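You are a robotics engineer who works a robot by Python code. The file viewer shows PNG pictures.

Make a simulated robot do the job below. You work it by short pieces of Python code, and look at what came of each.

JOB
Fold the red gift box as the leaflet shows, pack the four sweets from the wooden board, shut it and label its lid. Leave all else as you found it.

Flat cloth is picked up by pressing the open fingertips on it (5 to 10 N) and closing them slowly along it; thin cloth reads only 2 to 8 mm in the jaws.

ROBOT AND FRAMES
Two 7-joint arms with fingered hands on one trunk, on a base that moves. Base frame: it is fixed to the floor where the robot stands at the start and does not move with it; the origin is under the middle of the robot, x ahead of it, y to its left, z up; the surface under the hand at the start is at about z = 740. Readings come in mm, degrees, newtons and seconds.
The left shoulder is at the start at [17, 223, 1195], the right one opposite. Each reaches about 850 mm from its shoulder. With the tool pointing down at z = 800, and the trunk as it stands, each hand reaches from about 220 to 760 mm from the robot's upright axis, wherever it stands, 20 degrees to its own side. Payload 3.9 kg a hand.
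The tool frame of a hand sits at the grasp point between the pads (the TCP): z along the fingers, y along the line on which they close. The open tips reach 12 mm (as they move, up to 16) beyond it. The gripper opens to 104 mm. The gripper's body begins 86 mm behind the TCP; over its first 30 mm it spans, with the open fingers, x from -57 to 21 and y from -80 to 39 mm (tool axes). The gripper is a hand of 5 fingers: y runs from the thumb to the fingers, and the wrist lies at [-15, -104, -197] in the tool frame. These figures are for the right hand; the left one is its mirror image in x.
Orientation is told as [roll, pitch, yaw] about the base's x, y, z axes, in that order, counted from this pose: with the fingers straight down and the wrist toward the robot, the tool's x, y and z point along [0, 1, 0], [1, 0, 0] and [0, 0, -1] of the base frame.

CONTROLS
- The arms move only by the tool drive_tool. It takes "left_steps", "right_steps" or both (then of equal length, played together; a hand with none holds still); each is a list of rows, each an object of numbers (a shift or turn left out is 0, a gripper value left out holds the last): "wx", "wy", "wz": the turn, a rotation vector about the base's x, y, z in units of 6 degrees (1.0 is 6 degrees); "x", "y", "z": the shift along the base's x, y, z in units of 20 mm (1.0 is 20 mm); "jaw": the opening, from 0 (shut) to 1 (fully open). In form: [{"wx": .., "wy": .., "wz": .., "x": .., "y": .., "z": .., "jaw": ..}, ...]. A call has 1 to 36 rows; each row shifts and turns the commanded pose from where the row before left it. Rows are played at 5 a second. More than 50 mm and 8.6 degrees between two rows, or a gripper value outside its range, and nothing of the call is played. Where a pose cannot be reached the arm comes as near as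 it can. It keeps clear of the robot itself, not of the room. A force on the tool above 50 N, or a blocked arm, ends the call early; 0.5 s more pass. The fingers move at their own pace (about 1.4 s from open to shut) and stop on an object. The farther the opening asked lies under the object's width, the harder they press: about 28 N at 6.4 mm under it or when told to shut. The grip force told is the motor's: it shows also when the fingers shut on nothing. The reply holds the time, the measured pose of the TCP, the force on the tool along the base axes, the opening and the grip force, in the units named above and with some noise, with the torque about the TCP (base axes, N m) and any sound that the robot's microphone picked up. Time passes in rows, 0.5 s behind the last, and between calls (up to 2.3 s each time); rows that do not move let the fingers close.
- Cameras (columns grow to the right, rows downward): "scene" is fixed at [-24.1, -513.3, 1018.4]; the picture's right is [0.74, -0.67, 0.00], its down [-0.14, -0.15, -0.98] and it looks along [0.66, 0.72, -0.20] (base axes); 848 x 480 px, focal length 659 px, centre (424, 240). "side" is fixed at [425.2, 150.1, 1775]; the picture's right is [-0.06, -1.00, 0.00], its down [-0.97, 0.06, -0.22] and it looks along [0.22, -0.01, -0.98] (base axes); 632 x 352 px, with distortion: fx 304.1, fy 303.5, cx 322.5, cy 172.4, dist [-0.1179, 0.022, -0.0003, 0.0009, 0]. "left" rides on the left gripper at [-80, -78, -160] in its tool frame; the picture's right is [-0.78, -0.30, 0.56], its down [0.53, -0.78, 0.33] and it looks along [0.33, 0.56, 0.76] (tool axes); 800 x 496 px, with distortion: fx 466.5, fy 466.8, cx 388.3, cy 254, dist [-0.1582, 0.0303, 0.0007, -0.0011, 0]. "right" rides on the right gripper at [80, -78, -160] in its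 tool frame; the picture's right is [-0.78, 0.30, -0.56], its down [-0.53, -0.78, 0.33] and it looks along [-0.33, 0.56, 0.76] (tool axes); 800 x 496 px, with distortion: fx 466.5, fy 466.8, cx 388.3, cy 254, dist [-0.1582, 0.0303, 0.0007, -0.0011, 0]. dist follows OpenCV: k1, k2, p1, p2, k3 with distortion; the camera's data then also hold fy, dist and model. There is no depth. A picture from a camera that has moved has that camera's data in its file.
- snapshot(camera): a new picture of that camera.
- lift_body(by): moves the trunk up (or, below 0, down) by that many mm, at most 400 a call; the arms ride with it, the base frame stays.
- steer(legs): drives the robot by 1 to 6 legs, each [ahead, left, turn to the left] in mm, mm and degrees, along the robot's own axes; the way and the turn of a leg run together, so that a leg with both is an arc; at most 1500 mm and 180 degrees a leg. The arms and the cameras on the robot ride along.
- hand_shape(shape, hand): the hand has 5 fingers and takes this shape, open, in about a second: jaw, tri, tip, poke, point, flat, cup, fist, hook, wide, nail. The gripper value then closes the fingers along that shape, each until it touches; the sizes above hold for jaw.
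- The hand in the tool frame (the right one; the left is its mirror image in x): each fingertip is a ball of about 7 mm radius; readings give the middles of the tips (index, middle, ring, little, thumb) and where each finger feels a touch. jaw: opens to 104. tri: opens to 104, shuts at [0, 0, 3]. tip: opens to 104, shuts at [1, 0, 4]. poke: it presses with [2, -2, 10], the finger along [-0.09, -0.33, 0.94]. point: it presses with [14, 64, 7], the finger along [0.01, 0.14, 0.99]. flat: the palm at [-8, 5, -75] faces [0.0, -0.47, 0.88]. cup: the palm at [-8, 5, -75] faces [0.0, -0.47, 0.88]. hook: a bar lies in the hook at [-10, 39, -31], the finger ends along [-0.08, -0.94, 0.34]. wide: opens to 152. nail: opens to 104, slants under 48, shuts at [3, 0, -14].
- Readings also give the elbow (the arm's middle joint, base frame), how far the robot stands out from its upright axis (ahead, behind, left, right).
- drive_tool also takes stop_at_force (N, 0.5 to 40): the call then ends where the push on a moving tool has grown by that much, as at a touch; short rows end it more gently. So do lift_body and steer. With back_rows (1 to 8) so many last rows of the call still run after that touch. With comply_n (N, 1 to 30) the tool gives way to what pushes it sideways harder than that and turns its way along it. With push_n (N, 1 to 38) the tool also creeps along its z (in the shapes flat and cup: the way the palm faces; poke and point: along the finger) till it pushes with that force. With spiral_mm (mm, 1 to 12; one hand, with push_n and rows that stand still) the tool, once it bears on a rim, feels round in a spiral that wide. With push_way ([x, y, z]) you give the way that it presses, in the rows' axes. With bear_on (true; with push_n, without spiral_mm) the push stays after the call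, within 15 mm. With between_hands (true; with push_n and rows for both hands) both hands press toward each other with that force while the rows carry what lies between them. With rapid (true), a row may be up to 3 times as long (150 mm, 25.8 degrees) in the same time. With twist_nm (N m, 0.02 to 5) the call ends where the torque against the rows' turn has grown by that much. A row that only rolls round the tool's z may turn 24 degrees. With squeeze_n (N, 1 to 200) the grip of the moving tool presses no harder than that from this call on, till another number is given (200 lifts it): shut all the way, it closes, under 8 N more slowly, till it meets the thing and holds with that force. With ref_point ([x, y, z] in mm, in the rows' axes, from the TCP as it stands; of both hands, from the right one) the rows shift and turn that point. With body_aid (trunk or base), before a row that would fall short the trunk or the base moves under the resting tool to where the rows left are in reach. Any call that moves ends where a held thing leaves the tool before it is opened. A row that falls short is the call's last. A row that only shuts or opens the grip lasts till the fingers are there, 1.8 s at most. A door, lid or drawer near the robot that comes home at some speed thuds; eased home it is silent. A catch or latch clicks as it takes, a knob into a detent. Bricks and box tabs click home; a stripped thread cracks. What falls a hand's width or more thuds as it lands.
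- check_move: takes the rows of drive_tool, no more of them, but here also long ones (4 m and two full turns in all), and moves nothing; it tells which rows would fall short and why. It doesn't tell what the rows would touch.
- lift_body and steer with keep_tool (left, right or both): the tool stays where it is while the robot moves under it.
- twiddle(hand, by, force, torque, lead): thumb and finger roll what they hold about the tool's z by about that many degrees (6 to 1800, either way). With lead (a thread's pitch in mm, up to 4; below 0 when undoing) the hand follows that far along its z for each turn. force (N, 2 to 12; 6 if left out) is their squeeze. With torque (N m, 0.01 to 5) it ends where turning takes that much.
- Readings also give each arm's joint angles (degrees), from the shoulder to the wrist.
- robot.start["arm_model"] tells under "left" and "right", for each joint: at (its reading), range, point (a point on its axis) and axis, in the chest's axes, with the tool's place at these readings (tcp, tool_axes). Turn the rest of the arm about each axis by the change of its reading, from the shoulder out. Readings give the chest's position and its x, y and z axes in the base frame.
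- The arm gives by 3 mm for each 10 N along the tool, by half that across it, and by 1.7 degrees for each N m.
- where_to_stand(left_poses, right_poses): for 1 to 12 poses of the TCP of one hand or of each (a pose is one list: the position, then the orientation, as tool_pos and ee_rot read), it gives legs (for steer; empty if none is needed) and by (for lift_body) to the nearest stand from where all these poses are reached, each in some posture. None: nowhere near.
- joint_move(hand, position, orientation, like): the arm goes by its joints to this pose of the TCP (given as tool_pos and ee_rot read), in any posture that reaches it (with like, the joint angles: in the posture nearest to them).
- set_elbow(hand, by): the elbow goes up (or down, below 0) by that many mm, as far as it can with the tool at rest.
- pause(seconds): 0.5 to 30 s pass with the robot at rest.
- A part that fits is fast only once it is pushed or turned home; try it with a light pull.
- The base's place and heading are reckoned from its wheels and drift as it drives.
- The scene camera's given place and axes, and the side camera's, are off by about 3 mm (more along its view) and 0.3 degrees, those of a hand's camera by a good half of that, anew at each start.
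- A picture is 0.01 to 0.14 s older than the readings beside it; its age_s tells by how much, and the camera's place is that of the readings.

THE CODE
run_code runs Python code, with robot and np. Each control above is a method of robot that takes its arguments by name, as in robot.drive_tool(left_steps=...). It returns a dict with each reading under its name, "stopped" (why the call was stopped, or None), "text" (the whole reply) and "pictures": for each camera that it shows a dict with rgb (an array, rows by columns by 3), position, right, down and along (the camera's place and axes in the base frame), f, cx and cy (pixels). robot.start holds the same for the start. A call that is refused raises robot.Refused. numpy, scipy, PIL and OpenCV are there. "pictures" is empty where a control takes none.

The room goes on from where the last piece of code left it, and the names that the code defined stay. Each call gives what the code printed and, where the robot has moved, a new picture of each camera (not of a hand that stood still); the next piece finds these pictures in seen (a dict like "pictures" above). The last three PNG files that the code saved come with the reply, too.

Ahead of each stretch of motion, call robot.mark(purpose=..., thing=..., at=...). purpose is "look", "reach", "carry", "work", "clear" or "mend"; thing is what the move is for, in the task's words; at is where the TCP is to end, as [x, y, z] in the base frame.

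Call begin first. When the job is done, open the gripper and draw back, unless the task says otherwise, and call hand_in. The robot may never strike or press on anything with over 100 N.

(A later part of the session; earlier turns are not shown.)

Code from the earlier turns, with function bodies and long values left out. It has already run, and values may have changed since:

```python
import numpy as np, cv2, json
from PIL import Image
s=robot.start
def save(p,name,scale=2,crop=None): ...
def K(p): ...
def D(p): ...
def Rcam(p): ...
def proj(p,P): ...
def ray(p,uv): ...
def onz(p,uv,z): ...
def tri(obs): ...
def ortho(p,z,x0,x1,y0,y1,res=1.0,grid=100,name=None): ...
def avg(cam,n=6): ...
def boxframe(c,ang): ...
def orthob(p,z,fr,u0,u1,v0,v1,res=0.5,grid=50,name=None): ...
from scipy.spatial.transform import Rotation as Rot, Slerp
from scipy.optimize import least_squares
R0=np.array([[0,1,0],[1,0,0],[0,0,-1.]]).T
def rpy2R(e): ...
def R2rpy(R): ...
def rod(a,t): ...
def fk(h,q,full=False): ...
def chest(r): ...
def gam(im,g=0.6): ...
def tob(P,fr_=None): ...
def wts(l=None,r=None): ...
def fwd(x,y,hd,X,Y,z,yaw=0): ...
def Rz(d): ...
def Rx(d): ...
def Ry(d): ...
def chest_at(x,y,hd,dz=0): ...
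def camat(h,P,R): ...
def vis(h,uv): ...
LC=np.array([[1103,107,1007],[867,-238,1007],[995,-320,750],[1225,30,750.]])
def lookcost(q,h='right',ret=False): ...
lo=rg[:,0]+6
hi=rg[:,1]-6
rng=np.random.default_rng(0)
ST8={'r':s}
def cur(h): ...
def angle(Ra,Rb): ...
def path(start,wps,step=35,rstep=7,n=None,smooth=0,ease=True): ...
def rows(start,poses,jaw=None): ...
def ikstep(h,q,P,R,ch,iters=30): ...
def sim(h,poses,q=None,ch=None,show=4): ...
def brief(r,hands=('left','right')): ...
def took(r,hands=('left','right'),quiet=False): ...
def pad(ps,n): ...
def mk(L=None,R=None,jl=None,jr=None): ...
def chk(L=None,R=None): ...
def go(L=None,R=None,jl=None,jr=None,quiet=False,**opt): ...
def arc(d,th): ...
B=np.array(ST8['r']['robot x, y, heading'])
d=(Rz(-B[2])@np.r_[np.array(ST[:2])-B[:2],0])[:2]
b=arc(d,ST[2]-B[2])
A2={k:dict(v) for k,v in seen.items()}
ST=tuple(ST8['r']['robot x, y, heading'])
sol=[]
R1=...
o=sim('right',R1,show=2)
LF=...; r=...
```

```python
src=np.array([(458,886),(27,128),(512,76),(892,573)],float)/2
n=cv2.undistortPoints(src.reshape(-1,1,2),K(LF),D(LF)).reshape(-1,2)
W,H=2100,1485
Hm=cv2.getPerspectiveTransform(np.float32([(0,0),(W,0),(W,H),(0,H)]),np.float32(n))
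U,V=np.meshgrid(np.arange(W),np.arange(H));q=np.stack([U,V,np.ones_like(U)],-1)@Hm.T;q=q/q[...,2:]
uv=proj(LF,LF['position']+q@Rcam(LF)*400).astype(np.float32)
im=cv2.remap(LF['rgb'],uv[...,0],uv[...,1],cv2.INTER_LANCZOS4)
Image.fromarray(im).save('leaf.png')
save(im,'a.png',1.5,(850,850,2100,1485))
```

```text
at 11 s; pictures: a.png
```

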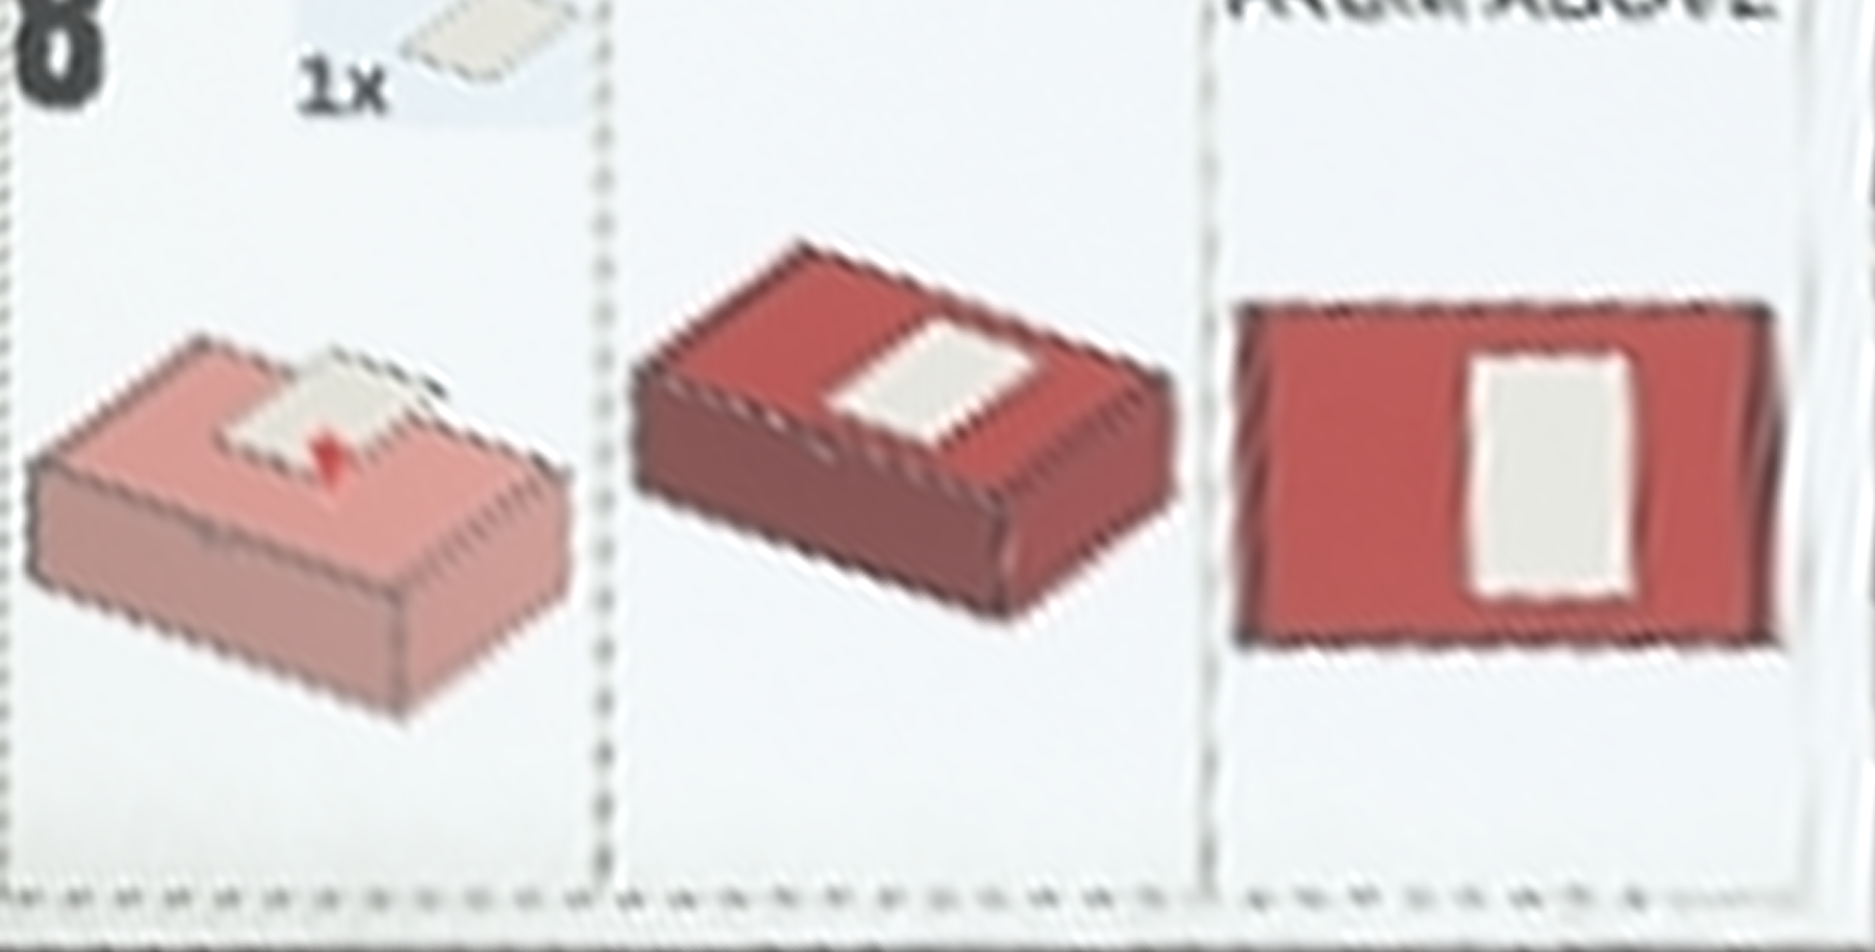

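View /workdir/runs/start0/leaf.png

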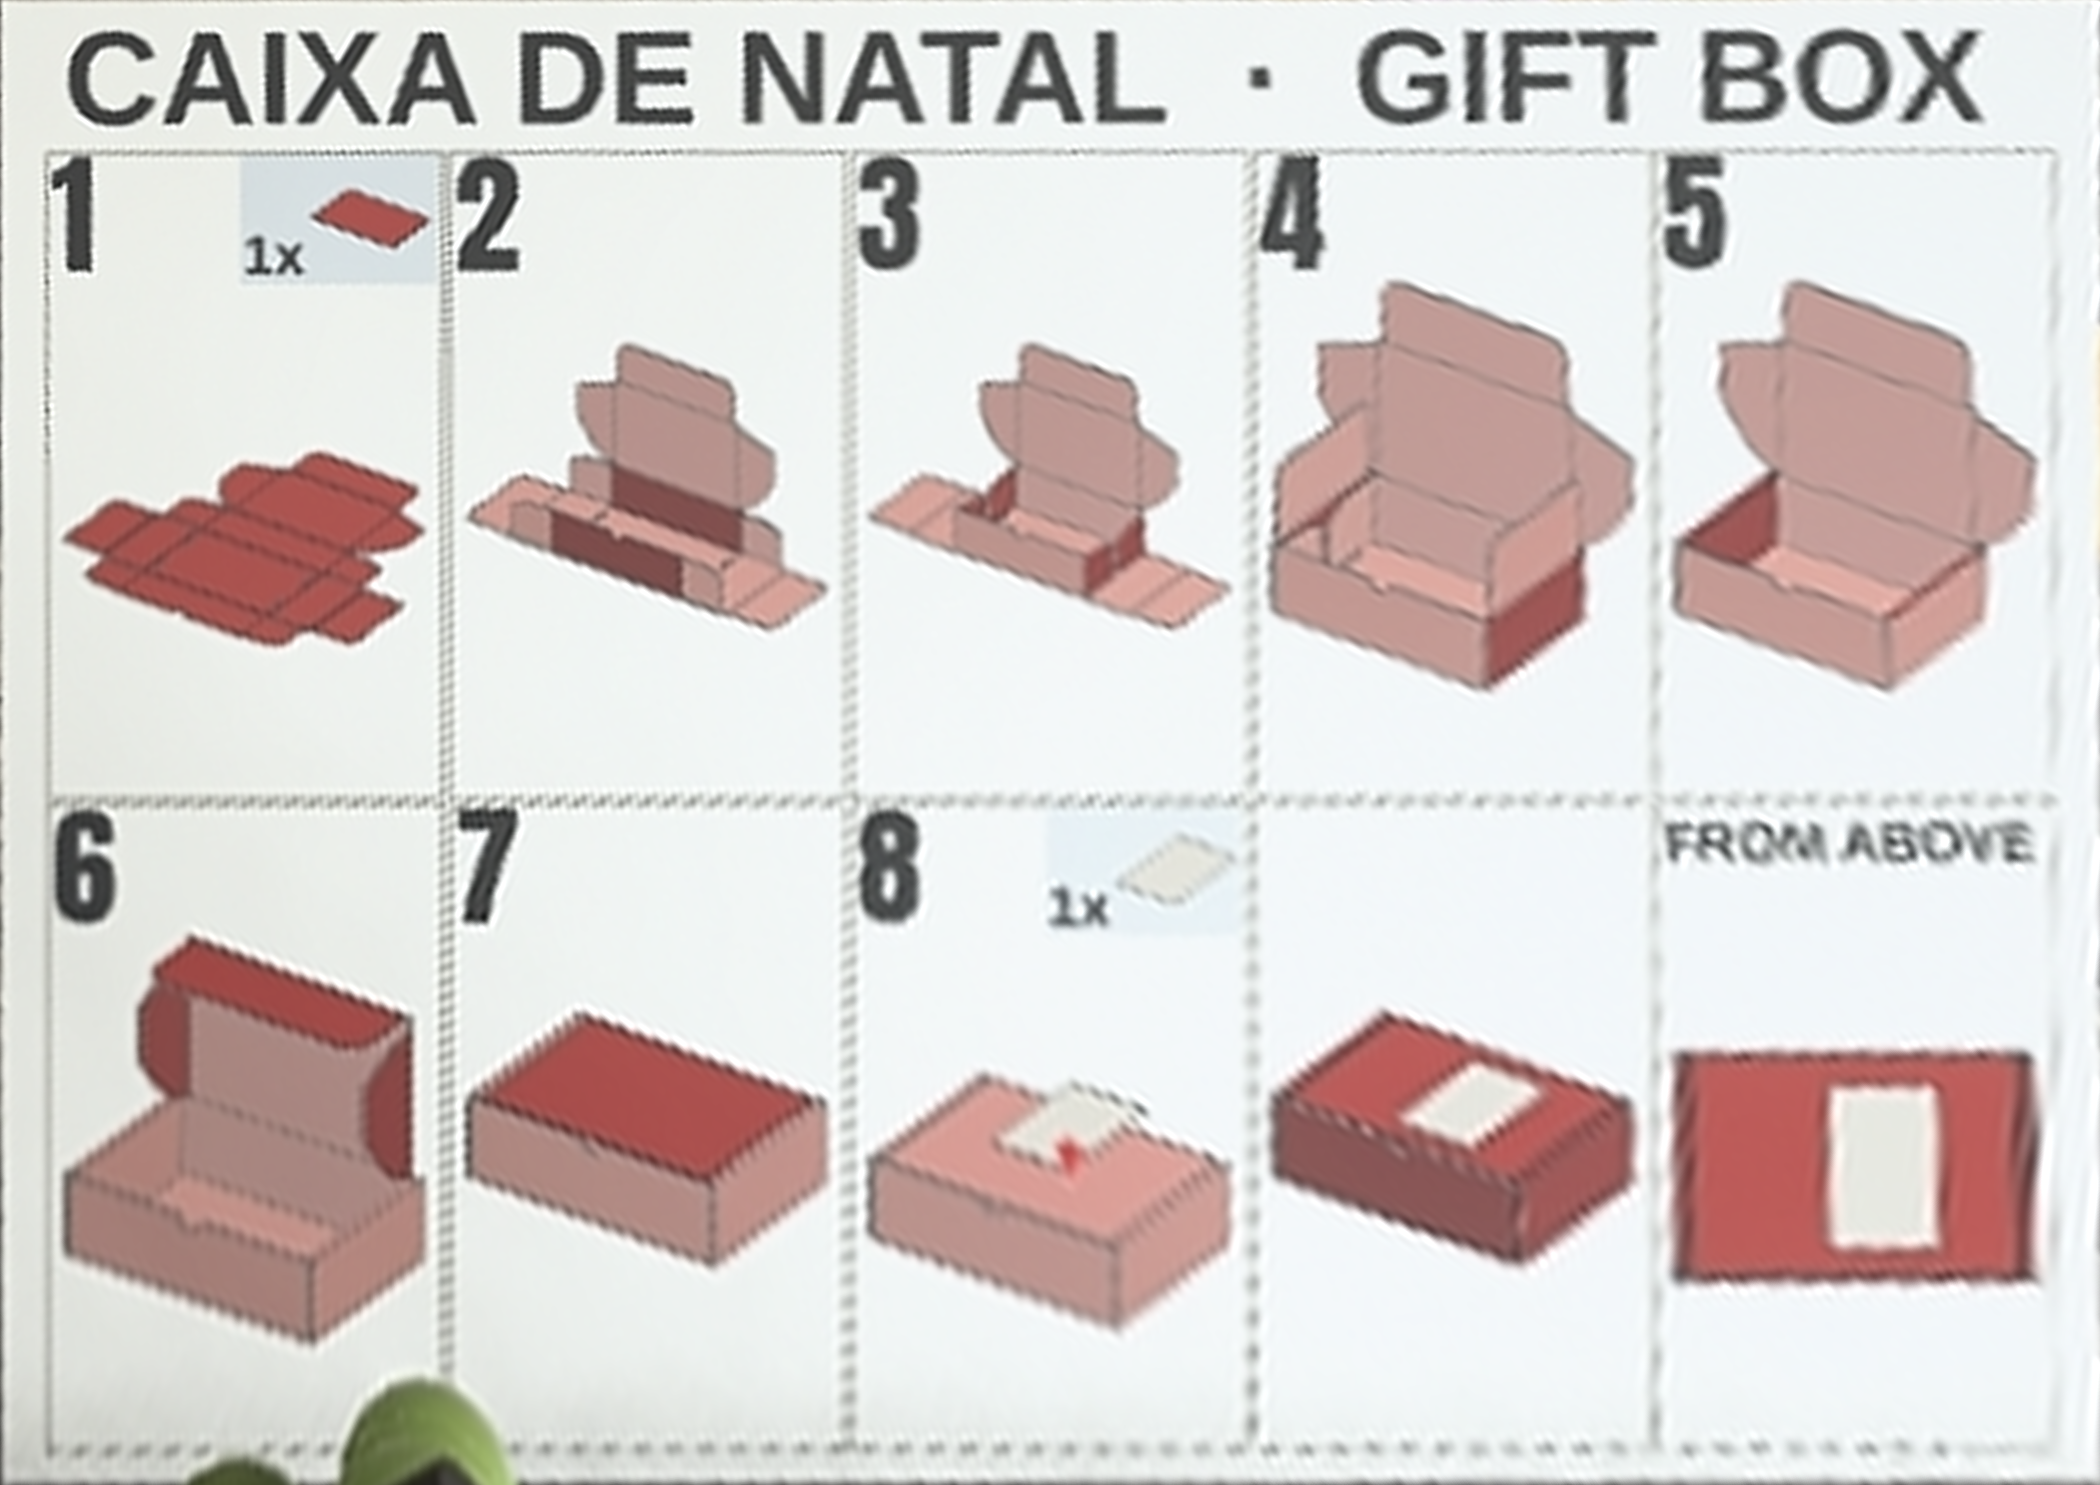

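```python
DIM=dict(a=120.5,b=78.5,hf=77.5,hb=78.0,ae=119.5,el=75.5,ho=80.0,st=6.5,hi=77.0,al=112.0,dl=152.5,wl=70.0,af=107.0,fl=75.0)
def blank(ang={},d=None):
    """panels in box coordinates (u right-hand side seen from the lid, v to the front, w up). ang in degrees, folds inward +.
    names: F,B walls; eFp,eFm,eBp,eBm ears (p:+u, m:-u); Sp,Tp,Ip (outer, strip, inner), Sm..; L lid; Wp,Wm wings; K tuck flap"""
    d=d or DIM;g=lambda k:np.radians(ang.get(k,0.));out={};frs={}
    def child(o,e,t,n,k):  # hinge through o along e, t outward in the parent's plane, n parent's inside normal
        a=g(k);return o,e,t*np.cos(a)+n*np.sin(a),n*np.cos(a)-t*np.sin(a)
    def poly(k,f,pts): out[k]=np.array([f[0]+f[1]*x+f[2]*y for x,y in pts]);frs[k]=f
    U,V,Wv=np.eye(3);a,b=d['a'],d['b']
    poly('base',(np.zeros(3),U,V,Wv),[(-a,-b),(a,-b),(a,b),(-a,b)])
    for k,sg,h in (('F',1,d['hf']),('B',-1,d['hb'])):
        f=child(V*b*sg,U,V*sg,Wv,k);ae=d['ae']
        poly(k,f,[(-ae,0),(ae,0),(ae,h)]+([(11,h),(8,h-8),(0,h-11),(-8,h-8),(-11,h)] if k=='F' else [])+[(-ae,h)])
        for nm,s2 in (('p',1),('m',-1)):
            e=child(f[0]+U*ae*s2,f[2],U*s2,f[3],'e'+k+nm);el=d['el']
            poly('e'+k+nm,e,[(3,0),(h-1.5,0),(h-4.5,el-24),(h-17,el),(9,el),(5,el-4)])
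        if k=='B':
            l=child(f[0]+f[2]*h,U,f[2],f[3],'L');al,dl=d['al'],d['dl']
            poly('L',l,[(-al,0),(al,0),(al,dl),(-al,dl)])
            for nm,s2 in (('p',1),('m',-1)):
                w=child(l[0]+U*al*s2,l[2],U*s2,l[3],'W'+nm);wl=d['wl']
                poly('W'+nm,w,[(2,0),(dl-6,0),(dl-28,wl),(68,wl),(40,57),(22,42),(10,26),(4,12)])
            kk=child(l[0]+l[2]*dl,U,l[2],l[3],'K');af,fl=d['af'],d['fl']
            poly('K',kk,[(-af,0),(af,0),(af-1,fl-16),(af-6,fl-5),(af-17,fl),(-af+17,fl),(-af+6,fl-5),(-af+1,fl-16)])
    for nm,s2 in (('p',1),('m',-1)):
        f=child(U*a*s2,V,U*s2,Wv,'S'+nm);poly('S'+nm,f,[(-80,0),(80,0),(80,d['ho']),(-80,d['ho'])])
        t=child(f[0]+f[2]*d['ho'],V,f[2],f[3],'T'+nm);poly('T'+nm,t,[(-76.5,0),(76.5,0),(76.5,d['st']),(-76.5,d['st'])])
        i=child(t[0]+t[2]*d['st'],V,t[2],t[3],'I'+nm);hi_=d['hi']
        poly('I'+nm,i,[(-76,0),(76,0),(73,hi_),(56,hi_),(54,hi_+3),(30,hi_+3),(28,hi_),(-28,hi_),(-30,hi_+3),(-54,hi_+3),(-56,hi_),(-73,hi_)])
        for sv in (1,-1): out['slot'+nm+str(sv)]=np.array([[s2*113.5,sv*26,0],[s2*118,sv*26,0],[s2*118,sv*58,0],[s2*113.5,sv*58,0]])
    return out,frs
def b2w(Q,bx):
    """bx=(x,y,z,ang of v)"""
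    c,u,v=boxframe(bx[:2],bx[3]);Q=np.asarray(Q,float)
    return c+Q[...,0:1]*u+Q[...,1:2]*v+(Q[...,2:3]+bx[2])*np.array([0,0,1.])
def w2b(P,bx):
    Q=tob(P,boxframe(bx[:2],bx[3]));Q[...,2]-=bx[2];return Q
def overlay(p,bx,ang={},name=None,scale=2,crop=None,g=0.8,skip=(),extra=None):
    im=gam(p['rgb'],g);ox,oy=(crop[0],crop[1]) if crop else (0,0)
    if crop: im=im[crop[1]:crop[3],crop[0]:crop[2]]
    im=cv2.resize(im,None,fx=scale,fy=scale,interpolation=cv2.INTER_CUBIC)
    pl={k:b2w(q,bx) for k,q in blank(ang)[0].items() if k not in skip}
    if extra: pl.update(extra)
    for k,q in pl.items():
        for A_,B_ in zip(q,np.roll(q,-1,0)):
            n=max(2,int(np.linalg.norm(A_-B_)/3));uv=proj(p,A_+np.linspace(0,1,n)[:,None]*(B_-A_))
            for x,y in (uv-[ox,oy]+0.5)*scale-0.5:
                if 0<=x<im.shape[1]-1 and 0<=y<im.shape[0]-1: im[int(round(y)),int(round(x))]=(0,255,255);im[int(y)+1,int(x)+1]=(0,255,255)
    if name: Image.fromarray(im).save(name)
    return im
BX=(594.5,253.5,744,-34.2)
overlay(A2['right'],BX,name='r.png');overlay(A2['left'],BX,name='l.png');overlay(A2['side'],BX,name='a.png',scale=6,crop=(190,120,390,320))
```

```text
at 11 s; pictures: r.png, l.png, a.png
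```

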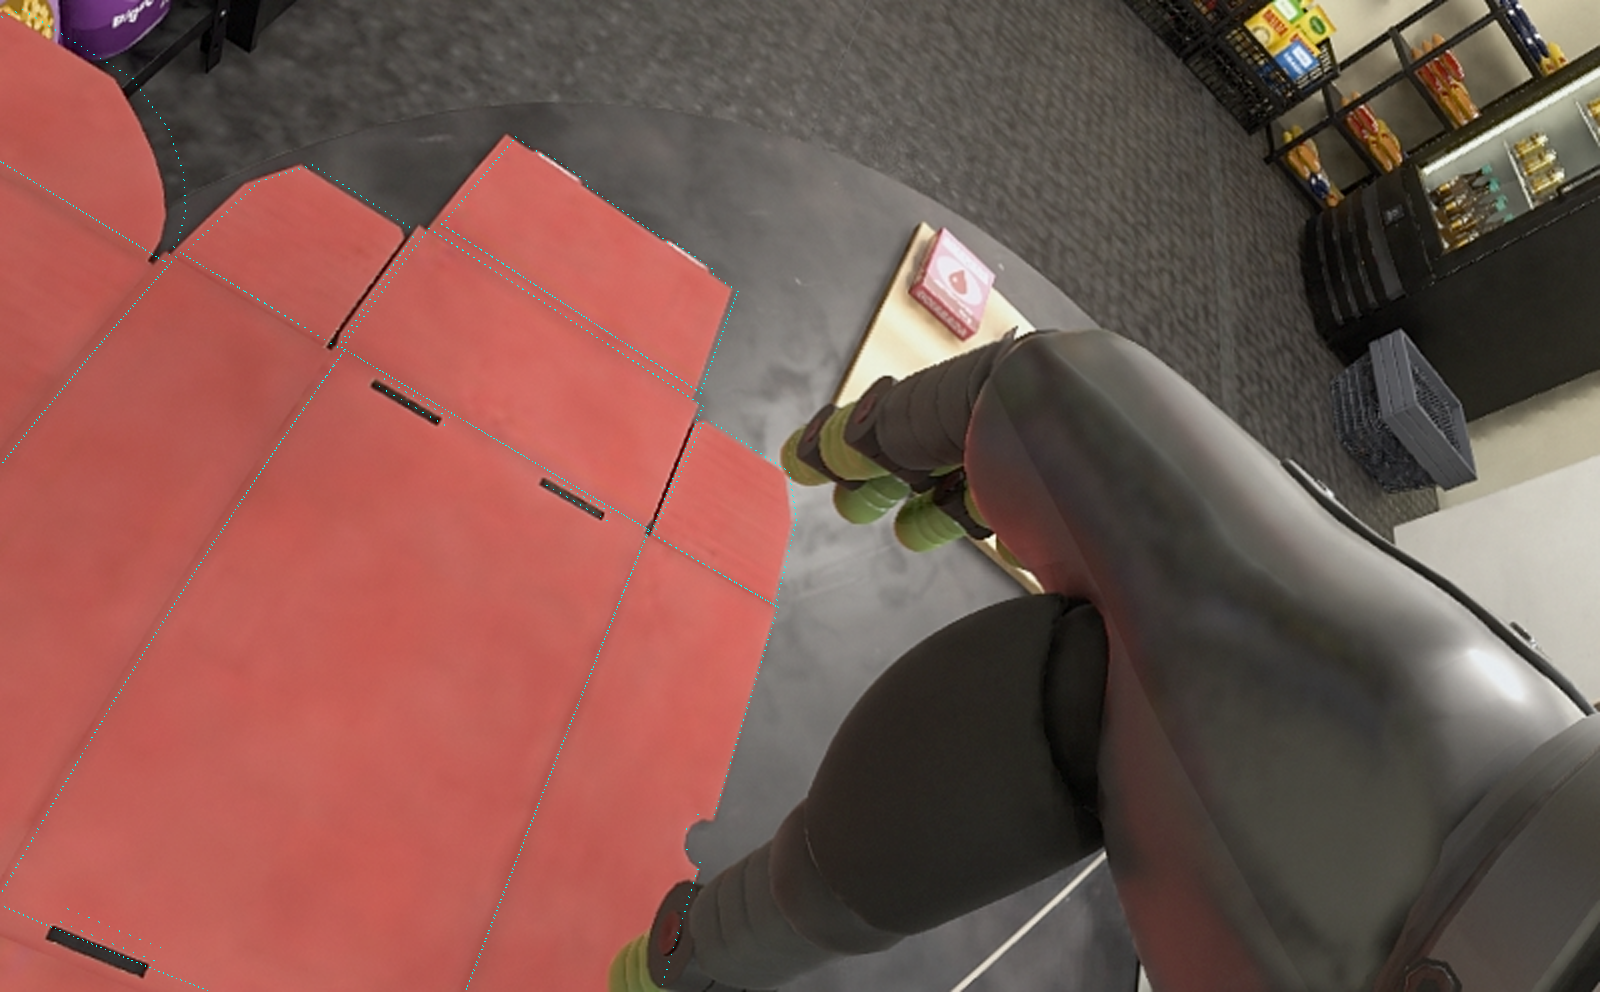

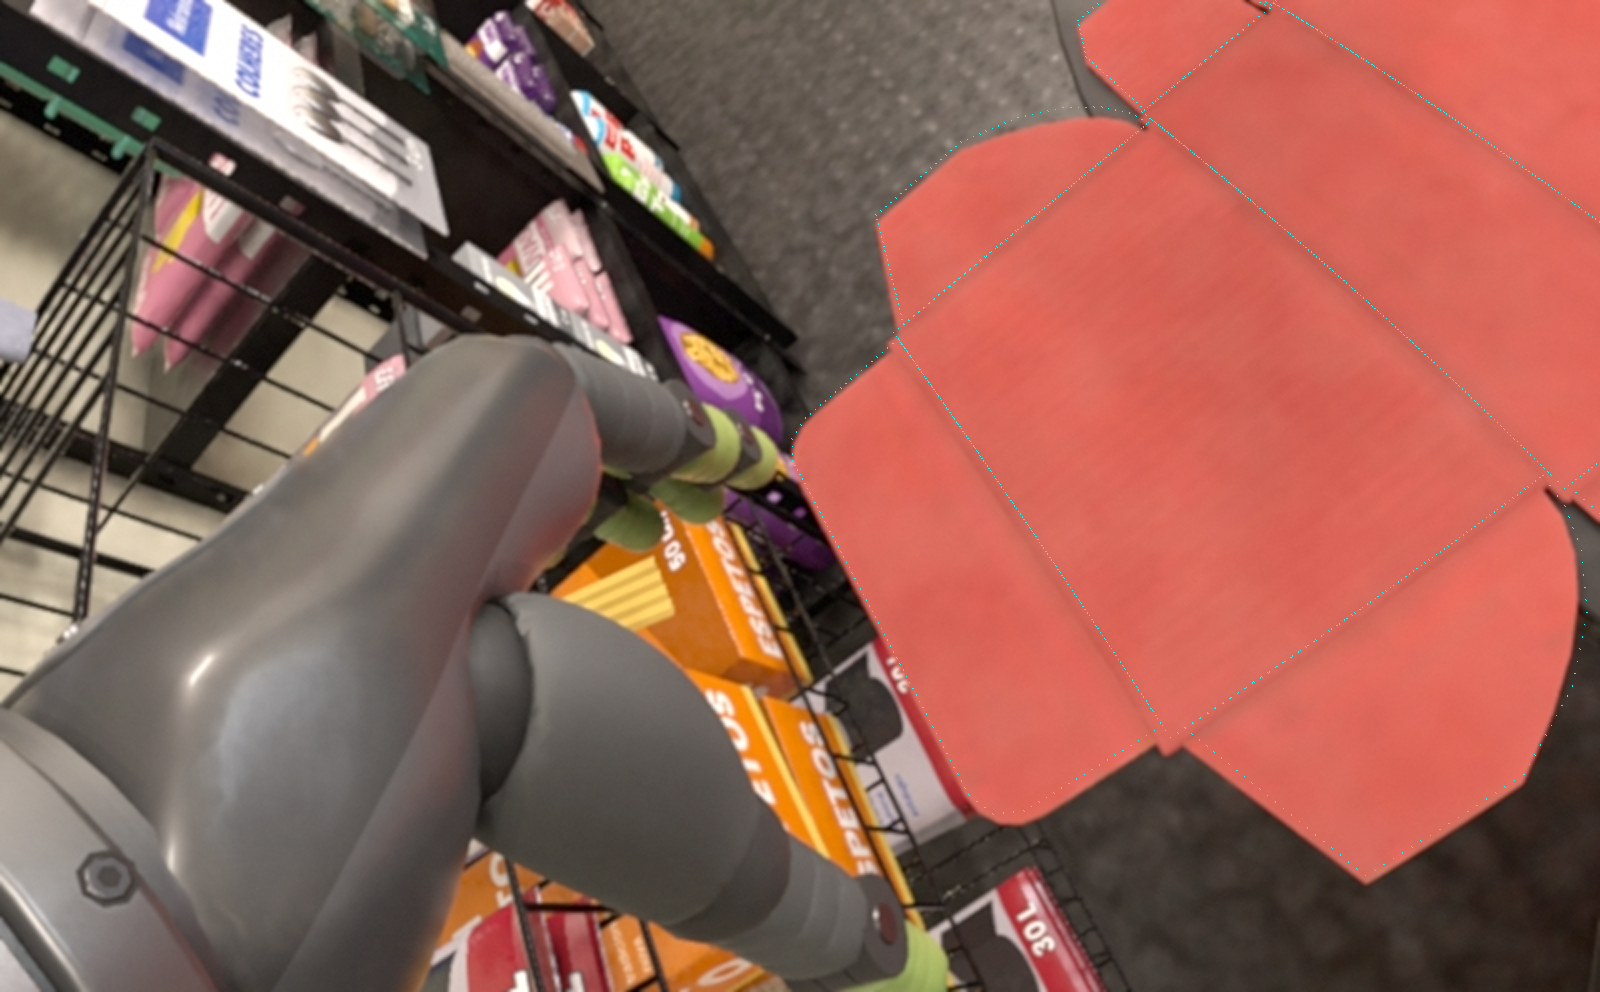

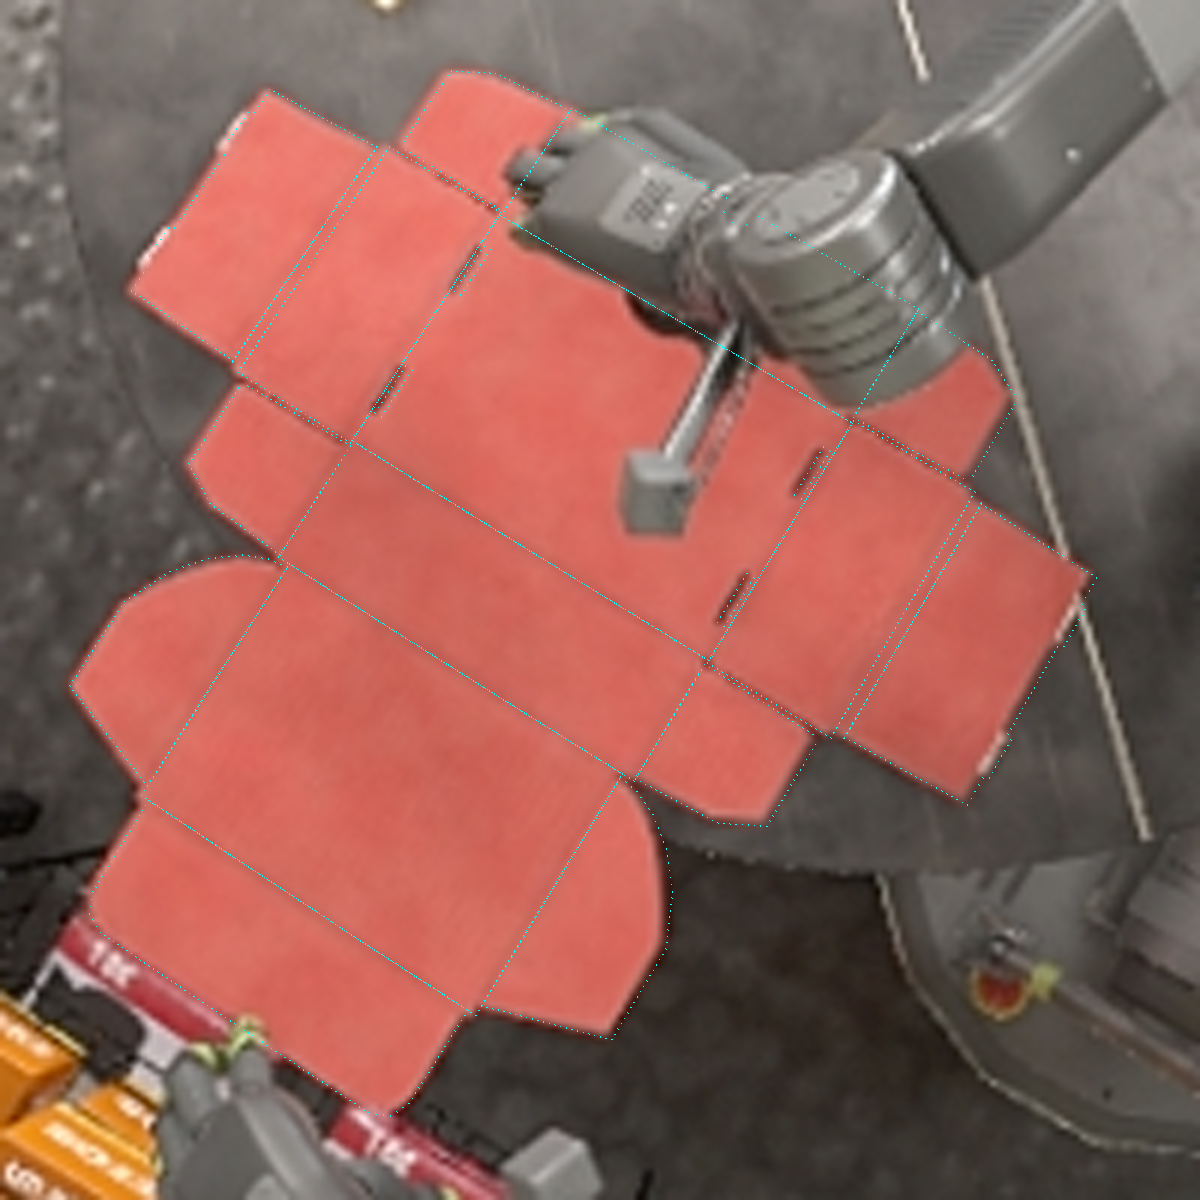

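```python
BX=(592.5,252.5,745,-34.2)
def bvec(q,bx=None):
    bx=bx or BX;c,u,v=boxframe(bx[:2],bx[3]);return q[0]*u+q[1]*v+np.array([0,0,q[2]])
def Ryz(y,z):
    z=np.array(z,float);z/=np.linalg.norm(z);y=np.array(y,float);y=y-z*(y@z);y/=np.linalg.norm(y);return np.c_[np.cross(y,z),y,z]
def Rt_(yaw,tilt=0,roll=0):
    """world yaw of tool y; tilt>0 lifts the fingers' side (z swings toward y); roll>0 swings z toward tool +x"""
    return Rz(yaw)@R0@Rx(-tilt)@Ry(roll)
print(Rt_(0,20).round(2),Rt_(0,0,20).round(2))
def rackclear(pts):
    # distance of upper arm / forearm centre lines from the rack's box
    seg=np.vstack([pts[1]+np.linspace(0,1,8)[:,None]*(pts[3]-pts[1]),pts[3]+np.linspace(0,1,8)[:,None]*(pts[5]-pts[3])])
    q=tob(seg,boxframe((595,254),-34.2));d=np.stack([np.maximum(q[:,0]-280,0),np.maximum(q[:,1]+500,0),np.maximum(q[:,2]-1003,0)],1)
    return np.linalg.norm(d,axis=1).min()
robot.mark(purpose="reach",thing="front wall of the red gift box",at=list(b2w([20,200,60],BX)))
r=took(robot.hand_shape(shape='nail',hand='right'),['right']);print(r['right_fingertips'])
L1=path(cur('left'),[(b2w([70,-130,150],BX),Rt_(40)),(b2w([40,-30,60],BX),Rt_(30))],smooth=3,n=20)
R1=path(cur('right'),[((900,-170,1150),rpy2R([25,25,30])),((740,60,1080),Rt_(80,5)),(b2w([20,175,110],BX),Rt_(135,12)),(b2w([20,160,50],BX),Rt_(145.8,15))],step=45,rstep=8,smooth=3)
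print(len(R1))
L1=path(cur('left'),[(b2w([70,-130,150],BX),Rt_(40)),(b2w([40,-30,60],BX),Rt_(30))],smooth=3,n=len(R1))
o=sim('left',L1,show=3);print([round(rackclear(x[3])) for x in o])
o=sim('right',R1,show=2);chk(L1,R1)
```

```text
[[ 0.    0.94  0.34]
 [ 1.    0.    0.  ]
 [ 0.    0.34 -0.94]] [[ 0.    1.    0.  ]
 [ 0.94  0.    0.34]
 [ 0.34  0.   -0.94]]
t 11.7 stopped None
  right [1029.6, -353.1, 1110.6] [43.9, 41.7, 9.8] F [0.3, 0.3, 0.1] gap 103.8 gf 0.1 q [69.0, 99.0, -54.0, 44.0, -63.0, 100.0, -152.0]
  > stops so far: 1
[[0.5, 57.5, 2.0], [-8.8, -2.8, -43.0], [-25.0, -7.6, -49.2], [-37.0, -8.5, -58.0], [-0.2, -59.0, 2.0]]
23
left 0 [ 19.  74. -25. 122.  53. -62.  37.] err 0 0 elbow [ -94.  171. 1113.]
left 3 [ 24.  66. -29. 124.  48. -69.  37.] err 0 0 elbow [ -64.  182. 1073.]
left 6 [ 29.  57. -34. 124.  42. -75.  38.] err 0 0 elbow [ -26.  193. 1040.]
left 9 [ 33.  49. -38. 123.  38. -79.  38.] err 0 0 elbow [  15.  200. 1015.]
left 12 [ 36.  41. -43. 121.  33. -82.  38.] err 0 0 elbow [ 56. 203. 996.]
left 15 [ 37.  35. -47. 116.  30. -80.  37.] err 0 0 elbow [ 88. 199. 981.]
left 18 [ 37.  30. -51. 110.  27. -75.  34.] err 0 0 elbow [115. 191. 968.]
left 21 [ 37.  25. -54. 102.  25. -70.  32.] err 0 0 elbow [141. 183. 959.]
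left 22 [ 37.  24. -55. 100.  24. -69.  31.] err 0 0 elbow [148. 181. 956.]
[139, 134, 129, 126, 120, 116, 113, 108, 106, 105, 102, 102, 105, 110, 116, 123, 130, 137, 145, 153, 160, 167, 174]
right 0 [  70.  103.  -58.   58.  -60.   95. -148.] err 0 0 elbow [ 753. -509. 1226.]
right 2 [  71.  105.  -55.   78.  -63.   90. -144.] err 0 0 elbow [ 745. -518. 1231.]
right 4 [  71.  101.  -48.   94.  -70.   90. -138.] err 0 0 elbow [ 759. -502. 1225.]
right 6 [  72.   96.  -46.  106.  -76.   87. -137.] err 0 0 elbow [ 777. -481. 1215.]
right 8 [  72.   90.  -46.  115.  -82.   81. -139.] err 0 0 elbow [ 795. -455. 1204.]
right 10 [  71.   81.  -47.  121.  -92.   78. -140.] err 0 0 elbow [ 816. -412. 1187.]
right 12 [  71.   71.  -50.  125. -103.   76. -144.] err 0 0 elbow [ 831. -360. 1166.]
right 14 [  66.   66.  -53.  123. -107.   67. -156.] err 0 0 elbow [ 833. -335. 1145.]
right 16 [ 112.   64. -121.  115.  -90.   30. -172.] err 3 4 elbow [ 836. -318. 1244.]
right 18 [  60.   58.  -67.  104.  -90.   47. -172.] err 26 33 elbow [ 827. -298. 1106.]
right 20 [  43.   40.  -41.   86.  -91.   65. -172.] err 46 63 elbow [ 780. -247. 1011.]
right 22 [  36.   26.  -25.   63.  -95.   77. -172.] err 18 94 elbow [ 729. -211.  963.]
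check: right hand would fall short: row 17, 18, 19, 20, 21, 22, 23 (row 17: joint 7 at its end (1 is at the shoulder); short by 18.0 mm and 4.0 degrees; another posture of the arm reaches the last pose; with body_aid the robot looks for a place from which the rows are in reach)
left fingertips at the last pose, as now bent (base frame): [[598.0, 261.0, 801.0], [590.0, 277.0, 800.0], [583.0, 292.0, 804.0], [572.0, 303.0, 823.0], [494.0, 208.0, 803.0]]
right fingertips at the last pose, as now bent (base frame): [[668.0, 178.0, 808.0], [731.0, 146.0, 836.0], [746.0, 156.0, 842.0], [755.0, 163.0, 848.0], [761.0, 115.0, 778.0]]
at 12 s; pictures: scene, side
```

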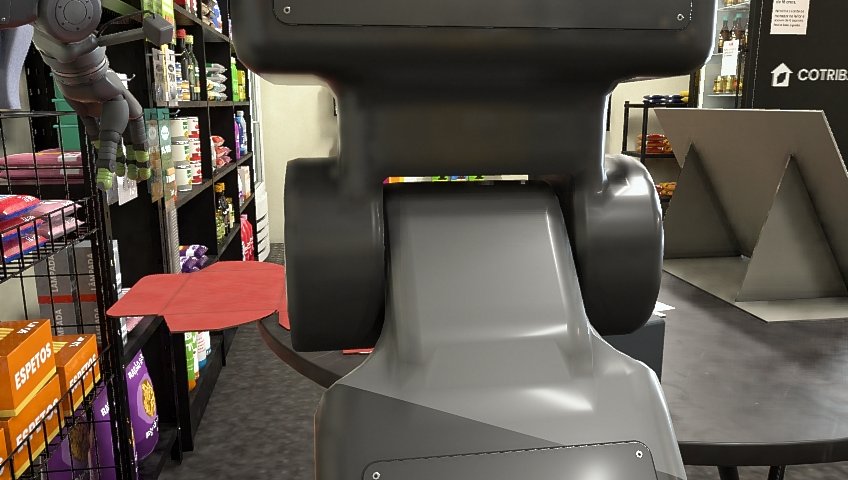

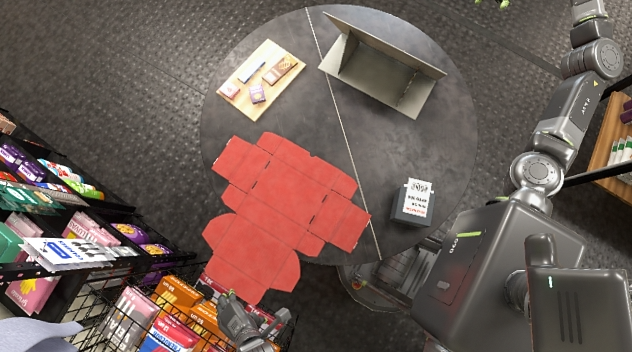

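```python
def swivel(h,pts,ch):
    S,E,Wp=pts[1],pts[3],pts[5];a=(Wp-S)/np.linalg.norm(Wp-S);dn=np.array([0,0,-1.]);dn=dn-a*(dn@a);dn/=np.linalg.norm(dn)
    sd=np.cross(a,dn)*(1 if h=='right' else -1);e=E-S
    return np.degrees(np.arctan2(e@sd,e@dn))
def iksw(h,P,R,sw,ch=None,q0=None,branch=-1):
    ch=ch or chest(ST8['r']);cp,cR=ch;Pt=cR.T@(P-cp);Rt=cR.T@R
    def f(q):
        p,r,pts,_=fk(h,q,True)
        return np.r_[(p-Pt)/200,Rot.from_matrix(Rt@r.T).as_rotvec(),np.radians((swivel(h,pts,None)-sw+180)%360-180)*0.3]
    best=None
    seeds=[q0] if q0 is not None else [[40,35,-30,90,a,branch*70,b_] for a,b_ in ((0,0),(80,80),(-80,-80),(80,-80),(-80,80))]
    for sd in seeds:
        o=least_squares(f,np.array(sd,float),max_nfev=60,x_scale=30.)
        q=o.x.copy()
        if q0 is None:
            q=(q+180)%360-180
            if np.sign(q[5])!=branch: q[4]+=180;q[5]*=-1;q[6]+=180;q=(q+180)%360-180
        if best is None or o.cost<best[0]: best=(o.cost,q)
        if o.cost<1e-8 and q[3]>0: break
    return best[1],best[0]
ch=chest(ST8['r'])
for h in ['left','right']:
    print(h,swivel(h,fk(h,s[h+'_joint angles'],True)[2],None),swivel(h,fk(h,ST8['r'][h+'_joint angles'],True)[2],None))
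for nm,P,R in [('front',b2w([20,160,5],BX),Rt_(145.8,15)),('hover',np.array([720,80,1080.]),Rt_(110,15)),('yaw0',b2w([60,100,20],BX),Rt_(56)),('yaw135',b2w([60,100,20],BX),Rt_(190))]:
    for sw in [30,50,70]:
        q,c=iksw('right',P,R,-sw*-1);print(nm,sw,q.round(),round(c,5),(ch[0]+ch[1]@fk('right',q,True)[2][3]).round())
```

```text
left -60.582227055415565 -82.25828377837367
right -60.21219012196939 -76.85031021476786
front 30 [  38.   -8.   34.   59.   23. -107. -107.] 0.0 [598. -96. 945.]
front 50 [  45.  -15.   53.   59.    3. -109. -117.] 0.0 [581. -60. 971.]
front 70 [  53.  -19.   74.   59.  -18. -108. -128.] 0.0 [ 578.  -28. 1007.]
hover 30 [  51.  -12.   29.  118.   28. -137.  -46.] 0.0 [ 606.  -42. 1000.]
hover 50 [  61.  -25.   44.  118.   -1. -141.  -73.] 0.0 [ 555.    6. 1057.]
hover 70 [  76.  -35.   63.  118.  -30. -136.  -99.] 0.0 [ 519.   34. 1134.]
yaw0 30 [  4. -25.  -0. 104. -23. -68.  -5.] 0.0 [ 415. -184.  901.]
yaw0 50 [  6. -40.  14. 104. -27. -61. -22.] 0.0 [ 362. -140.  945.]
yaw0 70 [ 15. -54.  33. 104. -30. -53. -39.] 0.0 [ 332.  -93. 1004.]
yaw135 30 [  41.  -18.   21.   58.   -1. -120. -133.] 0.0 [551. -56. 968.]
yaw135 50 [  46.  -26.   41.   58.  -24. -118. -144.] 0.0 [524. -29. 996.]
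yaw135 70 [  55.  -32.   63.   58.  -45. -112. -153.] 0.0 [ 511.   -4. 1033.]
at 12 s; pictures: none, as the robot has not moved
```

```python
def swivel(h,pts,ch=None):
    S,E,Wp=pts[1],pts[3],pts[5];a=(Wp-S)/np.linalg.norm(Wp-S);dn=np.array([0,0,-1.]);dn=dn-a*(dn@a);dn/=np.linalg.norm(dn)
    sd=np.cross(a,dn)*(-1 if h=='right' else 1);e=E-S
    return np.degrees(np.arctan2(e@sd,e@dn))
for nm,P,R in [('front',b2w([20,160,5],BX),Rt_(145.8,15)),('hover',np.array([720,80,1060.]),Rt_(110,25)),('yaw0',b2w([60,100,20],BX),Rt_(56)),('yaw135',b2w([60,100,20],BX),Rt_(190))]:
    for sw in [40,60,80]:
        q,c=iksw('right',P,R,sw);print(nm,sw,q.round(),round(c,5),(ch[0]+ch[1]@fk('right',q,True)[2][3]).round())
qa=np.array(ST8['r']['right_joint angles'])
Ph,Rh=b2w([20,180,200],BX),Rt_(135,20)
for Ph,Rh in [(np.array([720,80,1060.]),Rt_(110,25)),(b2w([20,180,200],BX),Rt_(135,20))]:
    qb,c=iksw('right',Ph,Rh,65);print(qb.round(),Ph)
    for f in np.linspace(0,1,11):
        P,R,pts,_=fk('right',qa+(qb-qa)*f,True);P=ch[0]+ch[1]@P;print(P.round(),'dev',round(np.linalg.norm(np.cross(P-cur('right')[0],Ph-cur('right')[0]))/np.linalg.norm(Ph-cur('right')[0])),(ch[0]+ch[1]@pts[5]).round())
```

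```text
front 40 [ 36.  23. -29.  59.  86. -78. -88.] 0.0 [ 718. -197.  957.]
front 60 [ 43.  31. -50.  59. 104. -68. -88.] 0.0 [ 752. -205.  989.]
front 80 [ 53.  35. -73.  59. 123. -59. -93.] 0.0 [ 779. -199. 1028.]
hover 40 [ 29.  44.  -4. 120.  82. -74. -16.] 0.0 [ 771. -310.  996.]
hover 60 [ 34.  61. -19. 120.  90. -56. -15.] 0.0 [ 806. -356. 1066.]
hover 80 [ 60.  74. -55. 120. 101. -38. -17.] 0.0 [ 824. -381. 1152.]
yaw0 40 [ 25.  22. -49. 104.   4. -78.  52.] 0.0 [ 678. -237.  918.]
yaw0 60 [ 39.  30. -69. 104.  12. -76.  69.] 0.0 [ 738. -216.  970.]
yaw0 80 [ 57.  33. -91. 104.  19. -72.  85.] 0.0 [ 776. -181. 1033.]
yaw135 40 [  47.   12.  -42.   58.   71. -100. -104.] 0.0 [ 691. -119.  980.]
yaw135 60 [  54.   18.  -62.   58.   89.  -90. -102.] 0.0 [ 724. -119. 1012.]
yaw135 80 [  63.   21.  -83.   58.  106.  -80. -104.] 0.0 [ 747. -110. 1052.]
[ 37.  65. -25. 120.  93. -51. -15.] [ 720.   80. 1060.]
[1032. -357. 1110.] dev 1 [1067. -501. 1278.]
[1058. -239. 1157.] dev 104 [1075. -430. 1272.]
[1061. -142. 1220.] dev 193 [1071. -361. 1264.]
[1058.  -76. 1283.] dev 266 [1057. -298. 1253.]
[1062.  -35. 1324.] dev 317 [1034. -241. 1241.]
[1071.   -3. 1329.] dev 339 [1004. -191. 1230.]
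[1070.   33. 1295.] dev 332 [ 967. -151. 1219.]
[1038.   73. 1230.] dev 296 [ 926. -120. 1210.]
[ 963.  106. 1157.] dev 229 [ 883.  -98. 1202.]
[ 849.  113. 1095.] dev 128 [ 838.  -86. 1198.]
[ 720.   80. 1060.] dev 0 [ 795.  -82. 1195.]
[ 51.  49. -47.  88. 110. -64. -59.] [730.13283581 134.7833805  945.        ]
[1032. -357. 1110.] dev 2 [1067. -501. 1278.]
[1068. -238. 1150.] dev 111 [1082. -432. 1260.]
[1090. -143. 1208.] dev 210 [1088. -364. 1239.]
[1111.  -81. 1261.] dev 290 [1084. -299. 1217.]
[1141.  -43. 1283.] dev 341 [1071. -236. 1194.]
[1171.  -10. 1257.] dev 362 [1050. -177. 1172.]
[1177.   34. 1185.] dev 357 [1022. -124. 1151.]
[1134.   87. 1088.] dev 326 [ 987.  -76. 1132.]
[1031.  136.  998.] dev 257 [ 947.  -35. 1116.]
[884. 157. 945.] dev 144 [ 904.    0. 1104.]
[730. 135. 945.] dev 0 [ 858.   28. 1095.]
at 12 s; pictures: none, as the robot has not moved
```

```python
Ph,Rh=np.array([740,70,1110.]),Rt_(105,30)
qb,c=iksw('right',Ph,Rh,65);print(qb.round(),c)
robot.mark(purpose="reach",thing="front wall of the red gift box",at=list(b2w([20,160,50],BX)))
try:
    r=took(robot.joint_move(hand='right',position=[float(x) for x in Ph],orientation=[float(x) for x in R2rpy(Rh)],like=[float(x) for x in qb]),['right'])
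except robot.Refused as e: print('refused',e)
```

```text
[ 36.  69. -18. 121.  95. -48. -11.] 9.593757238274985e-16
t 17.4 stopped None
  right [739.5, 70.5, 1109.9] [0.2, -29.9, 105.1] F [0.4, -1.1, 0.6] gap 103.9 gf 0.1 q [36.0, 71.0, -18.0, 121.0, 97.0, -47.0, -12.0]
  > stops so far: 1
at 17 s; pictures: scene, right, side
```

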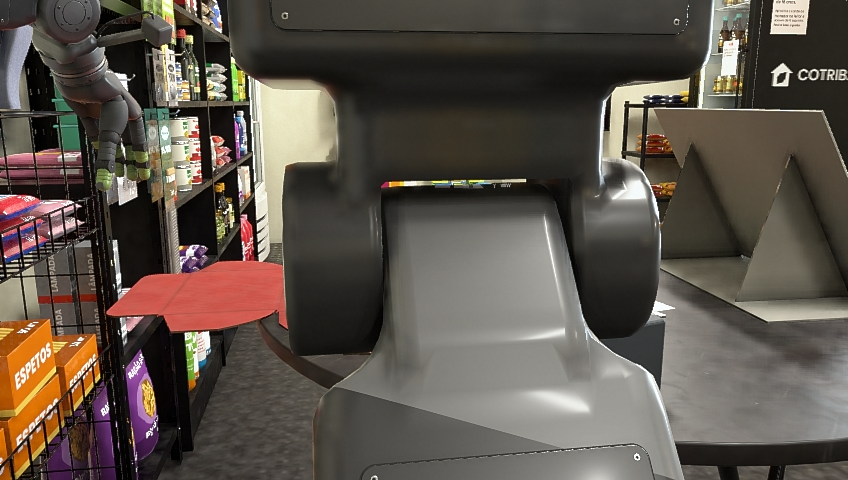

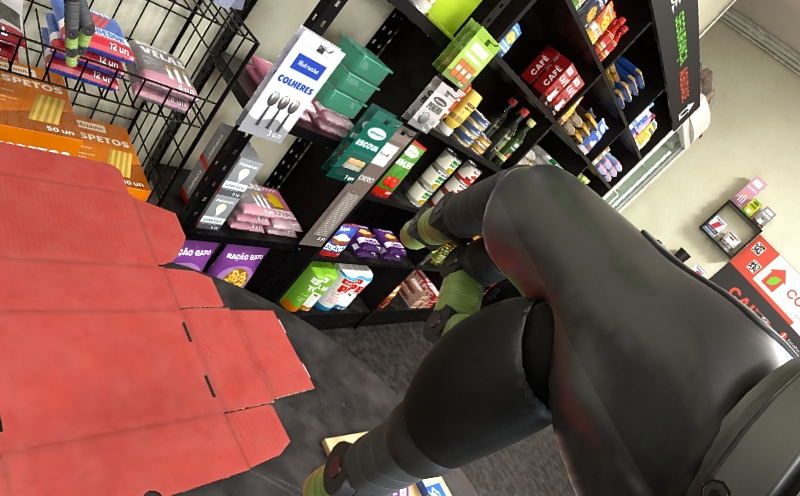

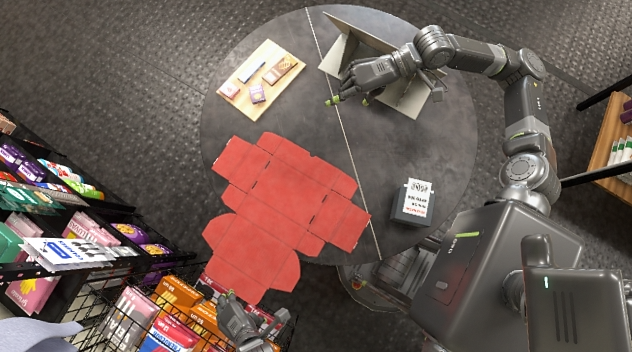

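```python
EP=np.array([LC[0]*(1-a)*(1-b)+LC[1]*a*(1-b)+LC[2]*a*b+LC[3]*(1-a)*b for a in np.linspace(0,1,22) for b in np.linspace(0,1,14)])
G=[]
for top,foot,back in [((905,-150,950),(900,-150,747),(1040,-245,747)),((1080,50,950),(1040,55,747),(1180,-35,747))]:
    top,foot,back=map(np.array,(top,foot,back));G+=[top+(foot-top)*t for t in np.linspace(0,1,10)]
EP=np.vstack([EP,G])
def armseg(pts): return np.vstack([pts[1]+np.linspace(0,1,12)[:,None]*(pts[3]-pts[1]),pts[3]+np.linspace(0,1,12)[:,None]*(pts[5]-pts[3])])
def easelclear(pts): return np.linalg.norm(armseg(pts)[:,None]-EP[None],axis=2).min()
print(ST8['r']['right_elbow'])
for via in [[],[((680,110,1000),Rt_(105,15))],[((660,120,930),Rt_(110,10))]]:
    R1=path(cur('right'),via+[(b2w([20,160,50],BX),Rt_(145.8,15))],step=35,smooth=3)
    o=sim('right',R1,show=0);print(len(R1),[round(easelclear(x[3])) for x in o],o[-1][0].round(),o[-1][3][3].round())
```

```text
[807.5, -384.5, 1111.2]
11 [148, 129, 110, 92, 79, 72, 73, 79, 90, 102, 114] [ 42.  33. -43.  68.  99. -73. -80.] [ 757. -215.  989.]
11 [151, 137, 120, 106, 96, 86, 79, 79, 84, 96, 107] [ 43.  34. -46.  68. 102. -71. -81.] [ 763. -216.  996.]
12 [151, 137, 122, 107, 96, 89, 86, 84, 83, 87, 97, 107] [ 44.  34. -46.  68. 102. -71. -81.] [ 763. -216.  996.]
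at 17 s; pictures: none, as the robot has not moved
```

```python
for via in [[(b2w([20,100,340],BX),Rt_(140,5))],[(b2w([20,80,300],BX),Rt_(145,0)),(b2w([20,130,120],BX),Rt_(145,5))],[(b2w([60,60,300],BX),Rt_(130,0)),(b2w([30,130,120],BX),Rt_(145,5))]]:
    R1=path(cur('right'),via+[(b2w([20,160,50],BX),Rt_(145.8,15))],step=35,smooth=3)
    o=sim('right',R1,show=0);print(len(R1),[round(easelclear(x[3])) for x in o],o[-1][0].round(),o[-1][3][3].round())
q1,c=iksw('right',*cur('right'),40);print(q1.round(),(ch[0]+ch[1]@fk('right',q1,True)[2][3]).round())
R1=path(cur('right'),[(b2w([20,160,50],BX),Rt_(145.8,15))],step=35,smooth=3)
o=sim('right',R1,q=q1,show=0);print(len(R1),[round(easelclear(x[3])) for x in o],o[-1][0].round(),o[-1][3][3].round())
```

```text
16 [146, 123, 103, 98, 109, 128, 140, 129, 115, 102, 94, 91, 92, 97, 104, 111] [ 43.  33. -44.  68. 100. -72. -80.] [ 759. -215.  992.]
16 [146, 124, 104, 93, 100, 119, 139, 151, 141, 127, 115, 106, 101, 99, 103, 109] [ 43.  33. -45.  68. 101. -71. -81.] [ 761. -215.  994.]
15 [147, 123, 100, 94, 107, 126, 126, 116, 105, 98, 94, 94, 95, 101, 108] [ 43.  34. -46.  68. 102. -71. -81.] [ 762. -216.  995.]
[ 30.  49.   1. 121.  85. -71. -11.] [ 784. -323. 1016.]
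11 [101, 95, 91, 89, 91, 96, 104, 115, 126, 134, 141] [ 37.  26. -28.  68.  87. -81. -80.] [ 729. -206.  963.]
at 17 s; pictures: none, as the robot has not moved
```

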